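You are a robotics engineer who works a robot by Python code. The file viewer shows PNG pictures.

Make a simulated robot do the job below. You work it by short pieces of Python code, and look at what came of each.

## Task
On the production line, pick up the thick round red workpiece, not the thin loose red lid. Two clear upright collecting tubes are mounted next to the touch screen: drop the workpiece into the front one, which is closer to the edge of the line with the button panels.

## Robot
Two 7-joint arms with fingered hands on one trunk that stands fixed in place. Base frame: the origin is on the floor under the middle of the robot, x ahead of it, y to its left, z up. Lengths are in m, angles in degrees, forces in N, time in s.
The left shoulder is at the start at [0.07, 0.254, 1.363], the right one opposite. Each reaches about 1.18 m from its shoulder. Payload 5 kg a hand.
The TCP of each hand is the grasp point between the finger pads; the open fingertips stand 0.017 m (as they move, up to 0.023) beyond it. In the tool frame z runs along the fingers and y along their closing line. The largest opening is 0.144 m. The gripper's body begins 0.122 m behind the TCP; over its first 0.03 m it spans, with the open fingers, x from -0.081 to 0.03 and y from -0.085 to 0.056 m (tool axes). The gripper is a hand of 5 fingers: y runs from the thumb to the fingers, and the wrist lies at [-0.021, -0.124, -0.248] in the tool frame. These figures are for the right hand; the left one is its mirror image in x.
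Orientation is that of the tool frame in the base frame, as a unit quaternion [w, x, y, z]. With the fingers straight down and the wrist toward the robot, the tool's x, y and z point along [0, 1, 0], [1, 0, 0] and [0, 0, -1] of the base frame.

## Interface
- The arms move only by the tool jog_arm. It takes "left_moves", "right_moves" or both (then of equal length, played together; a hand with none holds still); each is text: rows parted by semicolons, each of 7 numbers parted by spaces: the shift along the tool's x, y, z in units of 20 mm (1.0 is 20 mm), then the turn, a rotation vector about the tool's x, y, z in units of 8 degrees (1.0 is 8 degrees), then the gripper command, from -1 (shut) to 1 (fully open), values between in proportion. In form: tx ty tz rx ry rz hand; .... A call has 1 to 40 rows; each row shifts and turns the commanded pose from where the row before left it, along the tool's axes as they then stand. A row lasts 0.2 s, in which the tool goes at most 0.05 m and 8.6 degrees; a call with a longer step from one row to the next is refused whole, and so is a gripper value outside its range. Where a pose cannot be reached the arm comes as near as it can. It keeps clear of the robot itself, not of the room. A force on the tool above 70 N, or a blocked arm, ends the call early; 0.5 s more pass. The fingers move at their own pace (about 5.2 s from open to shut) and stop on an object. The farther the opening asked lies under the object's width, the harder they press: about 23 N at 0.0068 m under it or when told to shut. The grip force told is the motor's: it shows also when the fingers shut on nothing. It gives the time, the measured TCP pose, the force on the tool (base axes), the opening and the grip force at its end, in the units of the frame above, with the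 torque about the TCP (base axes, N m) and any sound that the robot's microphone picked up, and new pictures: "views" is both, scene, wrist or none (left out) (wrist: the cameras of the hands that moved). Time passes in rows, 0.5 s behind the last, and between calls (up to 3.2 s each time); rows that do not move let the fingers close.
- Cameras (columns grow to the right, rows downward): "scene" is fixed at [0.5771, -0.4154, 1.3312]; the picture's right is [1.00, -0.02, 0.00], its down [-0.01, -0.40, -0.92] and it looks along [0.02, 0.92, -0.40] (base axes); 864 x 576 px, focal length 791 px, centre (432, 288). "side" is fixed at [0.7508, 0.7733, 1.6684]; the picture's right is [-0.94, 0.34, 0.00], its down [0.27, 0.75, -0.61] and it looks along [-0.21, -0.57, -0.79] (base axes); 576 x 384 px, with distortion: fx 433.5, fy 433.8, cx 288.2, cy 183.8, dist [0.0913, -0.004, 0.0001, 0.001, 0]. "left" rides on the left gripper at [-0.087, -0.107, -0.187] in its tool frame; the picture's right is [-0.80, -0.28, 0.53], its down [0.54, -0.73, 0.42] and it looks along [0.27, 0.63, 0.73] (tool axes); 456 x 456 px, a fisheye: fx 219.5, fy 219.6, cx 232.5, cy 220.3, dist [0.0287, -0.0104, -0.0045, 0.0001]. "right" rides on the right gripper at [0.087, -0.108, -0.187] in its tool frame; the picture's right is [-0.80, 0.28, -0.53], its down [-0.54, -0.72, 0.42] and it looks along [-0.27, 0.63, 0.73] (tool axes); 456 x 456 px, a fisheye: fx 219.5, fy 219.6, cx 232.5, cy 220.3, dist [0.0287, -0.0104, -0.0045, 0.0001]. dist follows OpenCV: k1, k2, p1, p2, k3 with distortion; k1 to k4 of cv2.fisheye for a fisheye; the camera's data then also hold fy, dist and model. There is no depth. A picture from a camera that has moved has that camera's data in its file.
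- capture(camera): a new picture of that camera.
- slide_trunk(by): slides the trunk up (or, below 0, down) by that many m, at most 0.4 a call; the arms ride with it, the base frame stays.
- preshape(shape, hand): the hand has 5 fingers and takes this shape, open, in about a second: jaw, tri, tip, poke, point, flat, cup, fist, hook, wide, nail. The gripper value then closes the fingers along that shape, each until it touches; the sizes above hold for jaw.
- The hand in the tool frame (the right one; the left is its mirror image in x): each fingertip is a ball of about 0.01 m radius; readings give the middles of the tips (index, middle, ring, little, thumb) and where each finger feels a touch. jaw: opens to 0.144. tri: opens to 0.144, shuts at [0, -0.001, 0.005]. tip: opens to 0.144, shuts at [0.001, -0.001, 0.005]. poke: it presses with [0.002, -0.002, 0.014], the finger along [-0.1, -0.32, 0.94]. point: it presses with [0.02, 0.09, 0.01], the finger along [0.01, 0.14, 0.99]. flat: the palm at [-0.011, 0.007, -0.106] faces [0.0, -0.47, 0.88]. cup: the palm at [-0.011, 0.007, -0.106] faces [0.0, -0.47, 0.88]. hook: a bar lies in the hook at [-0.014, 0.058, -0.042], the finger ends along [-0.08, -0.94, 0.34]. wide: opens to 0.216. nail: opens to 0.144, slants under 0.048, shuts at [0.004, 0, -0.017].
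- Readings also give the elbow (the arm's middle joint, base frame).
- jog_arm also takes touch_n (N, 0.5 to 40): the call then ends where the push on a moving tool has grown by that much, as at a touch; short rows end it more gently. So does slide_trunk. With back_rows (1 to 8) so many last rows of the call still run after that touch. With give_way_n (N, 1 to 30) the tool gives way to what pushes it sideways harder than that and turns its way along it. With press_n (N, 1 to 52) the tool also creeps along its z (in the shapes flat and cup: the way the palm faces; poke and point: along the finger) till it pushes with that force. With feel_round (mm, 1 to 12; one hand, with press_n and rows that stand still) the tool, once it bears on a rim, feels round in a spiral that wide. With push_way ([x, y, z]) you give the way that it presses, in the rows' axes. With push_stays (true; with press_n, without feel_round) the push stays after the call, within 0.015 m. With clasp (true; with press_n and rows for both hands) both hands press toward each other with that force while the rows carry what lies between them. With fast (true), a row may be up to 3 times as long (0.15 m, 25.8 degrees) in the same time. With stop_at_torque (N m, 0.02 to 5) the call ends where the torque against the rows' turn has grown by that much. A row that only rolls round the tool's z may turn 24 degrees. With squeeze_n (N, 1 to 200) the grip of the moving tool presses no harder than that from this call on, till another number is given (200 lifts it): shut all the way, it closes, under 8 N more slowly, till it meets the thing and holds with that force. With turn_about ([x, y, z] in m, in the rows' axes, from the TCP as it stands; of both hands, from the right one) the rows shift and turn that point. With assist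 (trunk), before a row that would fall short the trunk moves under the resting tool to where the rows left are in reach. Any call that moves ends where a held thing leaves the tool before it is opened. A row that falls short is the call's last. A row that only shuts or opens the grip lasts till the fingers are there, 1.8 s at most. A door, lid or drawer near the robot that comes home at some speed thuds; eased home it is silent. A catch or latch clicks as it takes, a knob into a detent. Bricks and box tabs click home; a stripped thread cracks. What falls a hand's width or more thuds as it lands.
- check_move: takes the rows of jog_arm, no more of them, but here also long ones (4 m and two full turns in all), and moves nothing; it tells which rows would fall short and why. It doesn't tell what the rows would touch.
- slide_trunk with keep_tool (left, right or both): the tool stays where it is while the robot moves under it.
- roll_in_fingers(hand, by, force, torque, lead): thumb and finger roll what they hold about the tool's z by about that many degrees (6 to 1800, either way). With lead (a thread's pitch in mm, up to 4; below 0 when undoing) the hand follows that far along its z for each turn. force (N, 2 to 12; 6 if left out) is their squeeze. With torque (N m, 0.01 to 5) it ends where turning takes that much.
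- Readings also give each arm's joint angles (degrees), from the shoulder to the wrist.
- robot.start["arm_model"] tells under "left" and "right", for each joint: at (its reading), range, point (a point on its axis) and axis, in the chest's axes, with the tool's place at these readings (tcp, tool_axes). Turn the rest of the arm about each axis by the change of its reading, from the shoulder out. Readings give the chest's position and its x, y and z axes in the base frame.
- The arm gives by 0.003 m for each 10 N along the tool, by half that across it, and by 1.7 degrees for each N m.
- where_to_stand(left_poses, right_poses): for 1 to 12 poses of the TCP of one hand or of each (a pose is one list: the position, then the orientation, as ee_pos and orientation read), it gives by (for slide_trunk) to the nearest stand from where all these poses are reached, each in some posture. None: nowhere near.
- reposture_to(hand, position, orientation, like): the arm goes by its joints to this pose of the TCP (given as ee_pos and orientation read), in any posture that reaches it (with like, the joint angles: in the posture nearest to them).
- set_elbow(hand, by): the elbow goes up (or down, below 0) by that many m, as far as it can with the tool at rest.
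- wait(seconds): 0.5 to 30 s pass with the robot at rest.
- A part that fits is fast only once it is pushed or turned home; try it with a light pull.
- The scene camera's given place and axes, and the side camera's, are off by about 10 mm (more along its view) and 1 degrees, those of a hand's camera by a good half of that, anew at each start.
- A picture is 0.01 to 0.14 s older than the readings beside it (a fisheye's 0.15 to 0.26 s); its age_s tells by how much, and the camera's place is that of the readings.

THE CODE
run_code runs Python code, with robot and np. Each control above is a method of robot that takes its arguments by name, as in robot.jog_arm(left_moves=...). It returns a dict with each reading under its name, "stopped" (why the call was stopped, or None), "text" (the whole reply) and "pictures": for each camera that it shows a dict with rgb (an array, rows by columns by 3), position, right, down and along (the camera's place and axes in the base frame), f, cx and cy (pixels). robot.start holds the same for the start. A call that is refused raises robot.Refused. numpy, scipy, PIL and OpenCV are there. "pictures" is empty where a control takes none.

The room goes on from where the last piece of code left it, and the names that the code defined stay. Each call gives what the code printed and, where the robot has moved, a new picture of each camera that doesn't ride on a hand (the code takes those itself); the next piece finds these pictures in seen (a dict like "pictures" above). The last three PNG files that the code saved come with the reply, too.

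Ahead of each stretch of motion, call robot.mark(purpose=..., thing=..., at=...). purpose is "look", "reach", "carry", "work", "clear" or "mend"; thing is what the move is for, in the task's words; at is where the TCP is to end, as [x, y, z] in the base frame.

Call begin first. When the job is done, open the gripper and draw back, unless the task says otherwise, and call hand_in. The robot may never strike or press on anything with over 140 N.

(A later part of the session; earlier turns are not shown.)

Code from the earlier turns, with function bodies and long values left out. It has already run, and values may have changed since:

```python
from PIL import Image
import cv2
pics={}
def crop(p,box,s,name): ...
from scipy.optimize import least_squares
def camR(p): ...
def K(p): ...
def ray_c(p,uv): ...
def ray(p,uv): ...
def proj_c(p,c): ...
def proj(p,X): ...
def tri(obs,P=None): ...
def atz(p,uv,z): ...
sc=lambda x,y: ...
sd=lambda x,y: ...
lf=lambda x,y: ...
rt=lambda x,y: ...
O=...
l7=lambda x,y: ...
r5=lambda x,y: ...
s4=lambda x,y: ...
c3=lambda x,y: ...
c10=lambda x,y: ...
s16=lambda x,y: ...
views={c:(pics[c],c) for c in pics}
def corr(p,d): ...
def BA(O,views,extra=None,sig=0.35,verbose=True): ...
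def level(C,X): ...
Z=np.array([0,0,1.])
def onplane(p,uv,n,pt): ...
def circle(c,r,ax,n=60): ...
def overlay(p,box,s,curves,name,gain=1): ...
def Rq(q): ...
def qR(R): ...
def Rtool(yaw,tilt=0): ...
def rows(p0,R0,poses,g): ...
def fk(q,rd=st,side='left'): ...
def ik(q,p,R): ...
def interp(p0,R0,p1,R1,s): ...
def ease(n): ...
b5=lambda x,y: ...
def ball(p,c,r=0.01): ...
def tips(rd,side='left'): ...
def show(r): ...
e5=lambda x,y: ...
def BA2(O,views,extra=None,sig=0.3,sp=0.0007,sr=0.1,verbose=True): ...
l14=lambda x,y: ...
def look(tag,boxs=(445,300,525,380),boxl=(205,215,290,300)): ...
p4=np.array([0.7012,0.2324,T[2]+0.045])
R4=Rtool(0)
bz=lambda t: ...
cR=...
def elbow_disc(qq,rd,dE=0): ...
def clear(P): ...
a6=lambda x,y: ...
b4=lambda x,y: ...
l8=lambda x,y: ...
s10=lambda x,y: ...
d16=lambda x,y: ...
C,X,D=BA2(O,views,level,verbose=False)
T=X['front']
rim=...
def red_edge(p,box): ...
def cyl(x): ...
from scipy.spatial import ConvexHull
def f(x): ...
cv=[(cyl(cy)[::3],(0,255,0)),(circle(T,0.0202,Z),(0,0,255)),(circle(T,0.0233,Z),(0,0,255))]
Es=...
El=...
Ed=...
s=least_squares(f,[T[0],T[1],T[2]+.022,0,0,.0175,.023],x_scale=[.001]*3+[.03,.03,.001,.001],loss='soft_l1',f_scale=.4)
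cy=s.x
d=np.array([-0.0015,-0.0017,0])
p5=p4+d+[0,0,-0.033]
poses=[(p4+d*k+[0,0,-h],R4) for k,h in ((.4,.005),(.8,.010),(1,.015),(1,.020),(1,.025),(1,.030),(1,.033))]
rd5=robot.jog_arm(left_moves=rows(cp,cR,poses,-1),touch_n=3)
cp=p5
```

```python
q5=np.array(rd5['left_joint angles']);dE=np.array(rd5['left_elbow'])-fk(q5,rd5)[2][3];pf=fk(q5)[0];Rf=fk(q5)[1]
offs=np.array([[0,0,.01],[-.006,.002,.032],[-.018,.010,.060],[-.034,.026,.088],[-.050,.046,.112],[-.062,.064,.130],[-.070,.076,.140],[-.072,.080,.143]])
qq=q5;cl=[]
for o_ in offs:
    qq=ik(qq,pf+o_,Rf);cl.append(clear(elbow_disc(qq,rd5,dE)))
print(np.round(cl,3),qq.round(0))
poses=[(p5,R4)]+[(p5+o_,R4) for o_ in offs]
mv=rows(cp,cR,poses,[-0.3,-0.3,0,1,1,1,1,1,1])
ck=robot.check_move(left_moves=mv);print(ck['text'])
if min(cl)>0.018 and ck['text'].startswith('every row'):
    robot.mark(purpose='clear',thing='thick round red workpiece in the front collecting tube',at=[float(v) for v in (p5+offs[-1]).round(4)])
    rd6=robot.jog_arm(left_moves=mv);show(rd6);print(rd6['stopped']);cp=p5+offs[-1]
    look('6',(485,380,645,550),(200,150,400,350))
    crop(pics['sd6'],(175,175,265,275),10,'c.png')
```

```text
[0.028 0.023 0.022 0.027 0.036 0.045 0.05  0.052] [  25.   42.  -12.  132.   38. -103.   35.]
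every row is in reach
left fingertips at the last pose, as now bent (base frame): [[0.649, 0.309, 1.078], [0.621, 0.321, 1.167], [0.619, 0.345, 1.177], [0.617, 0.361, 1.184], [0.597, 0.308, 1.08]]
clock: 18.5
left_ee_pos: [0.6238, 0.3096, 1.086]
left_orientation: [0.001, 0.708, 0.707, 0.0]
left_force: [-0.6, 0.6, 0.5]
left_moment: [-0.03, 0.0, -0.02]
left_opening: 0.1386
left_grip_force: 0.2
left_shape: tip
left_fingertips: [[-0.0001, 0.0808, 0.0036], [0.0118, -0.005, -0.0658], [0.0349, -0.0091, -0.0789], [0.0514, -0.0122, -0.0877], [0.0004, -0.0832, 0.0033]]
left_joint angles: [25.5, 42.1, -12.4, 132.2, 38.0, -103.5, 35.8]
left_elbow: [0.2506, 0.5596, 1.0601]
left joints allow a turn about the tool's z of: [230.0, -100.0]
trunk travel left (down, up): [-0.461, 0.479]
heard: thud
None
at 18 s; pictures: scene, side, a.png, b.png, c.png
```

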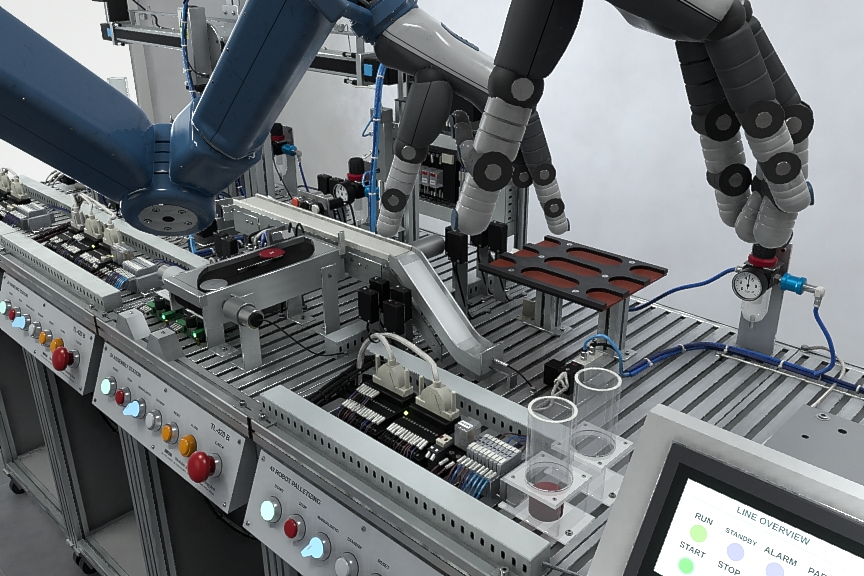

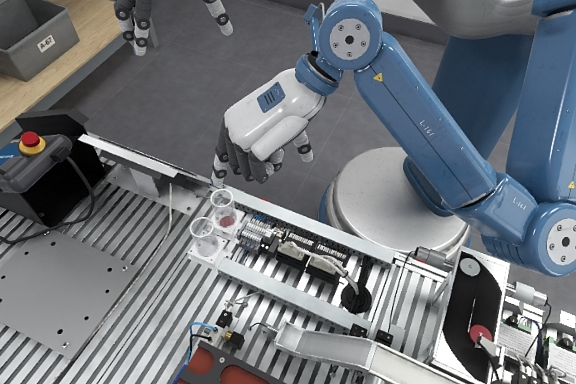

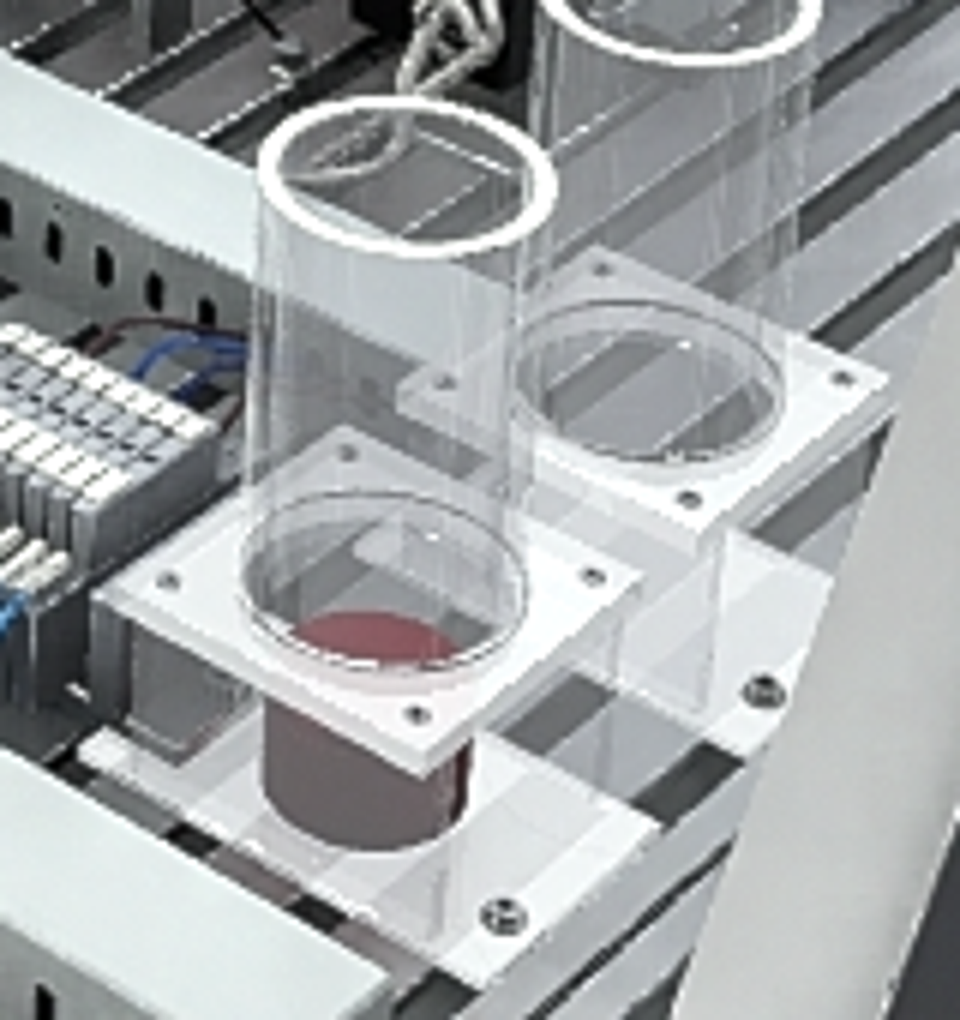

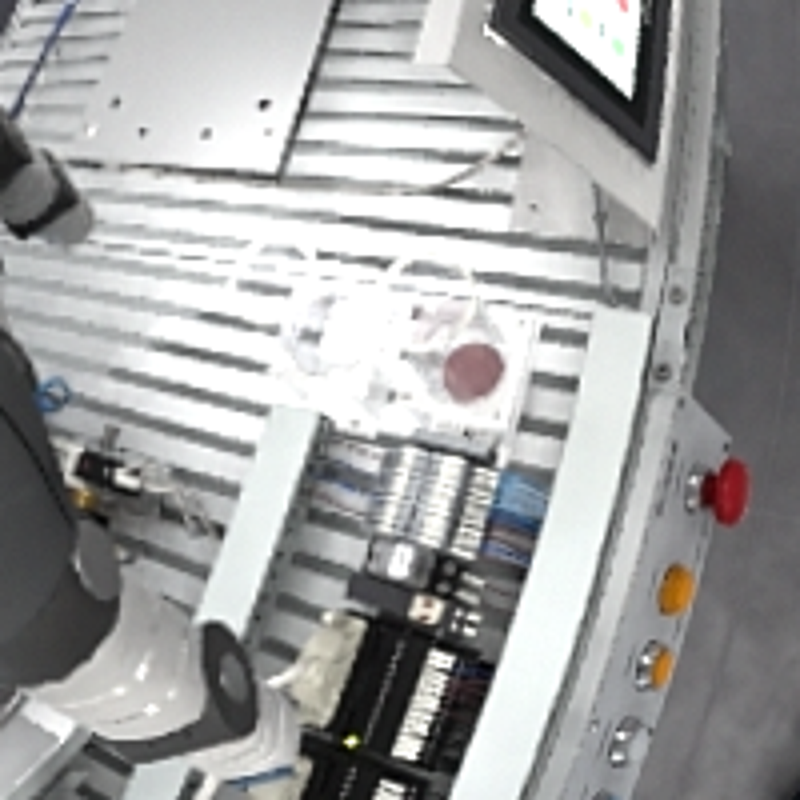

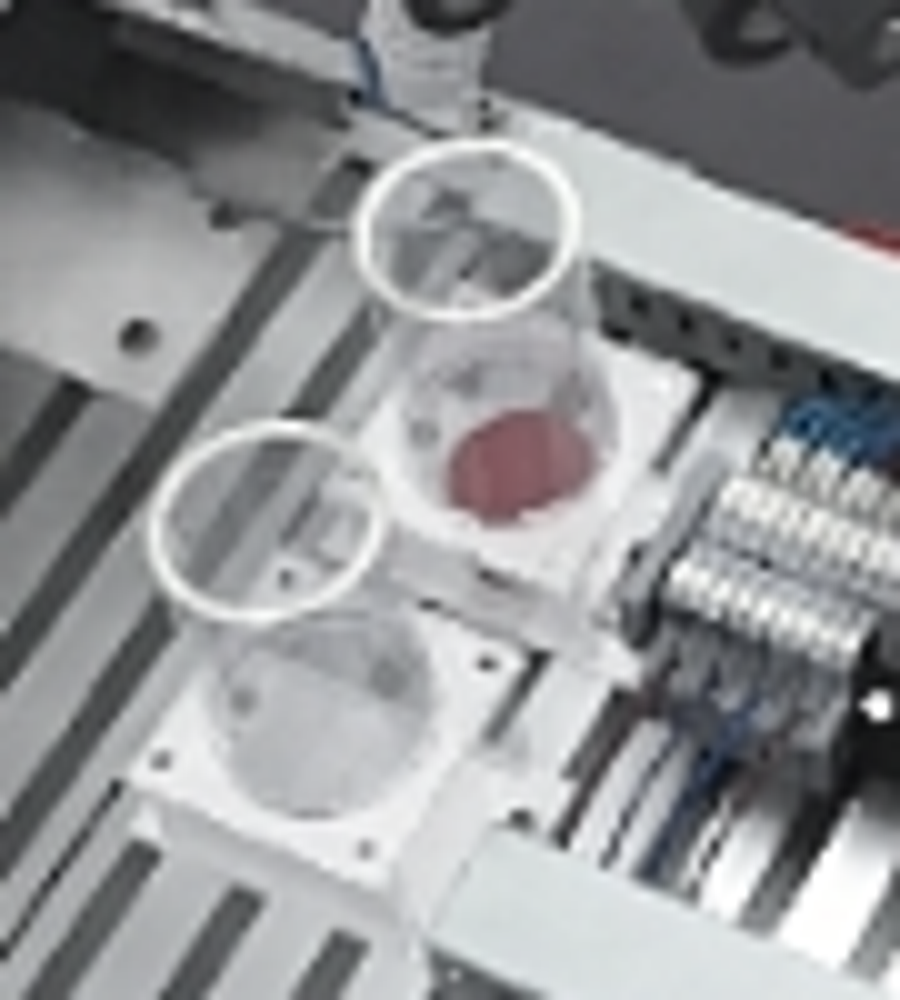

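Request:
hand_in()

```text
Handed in.
```

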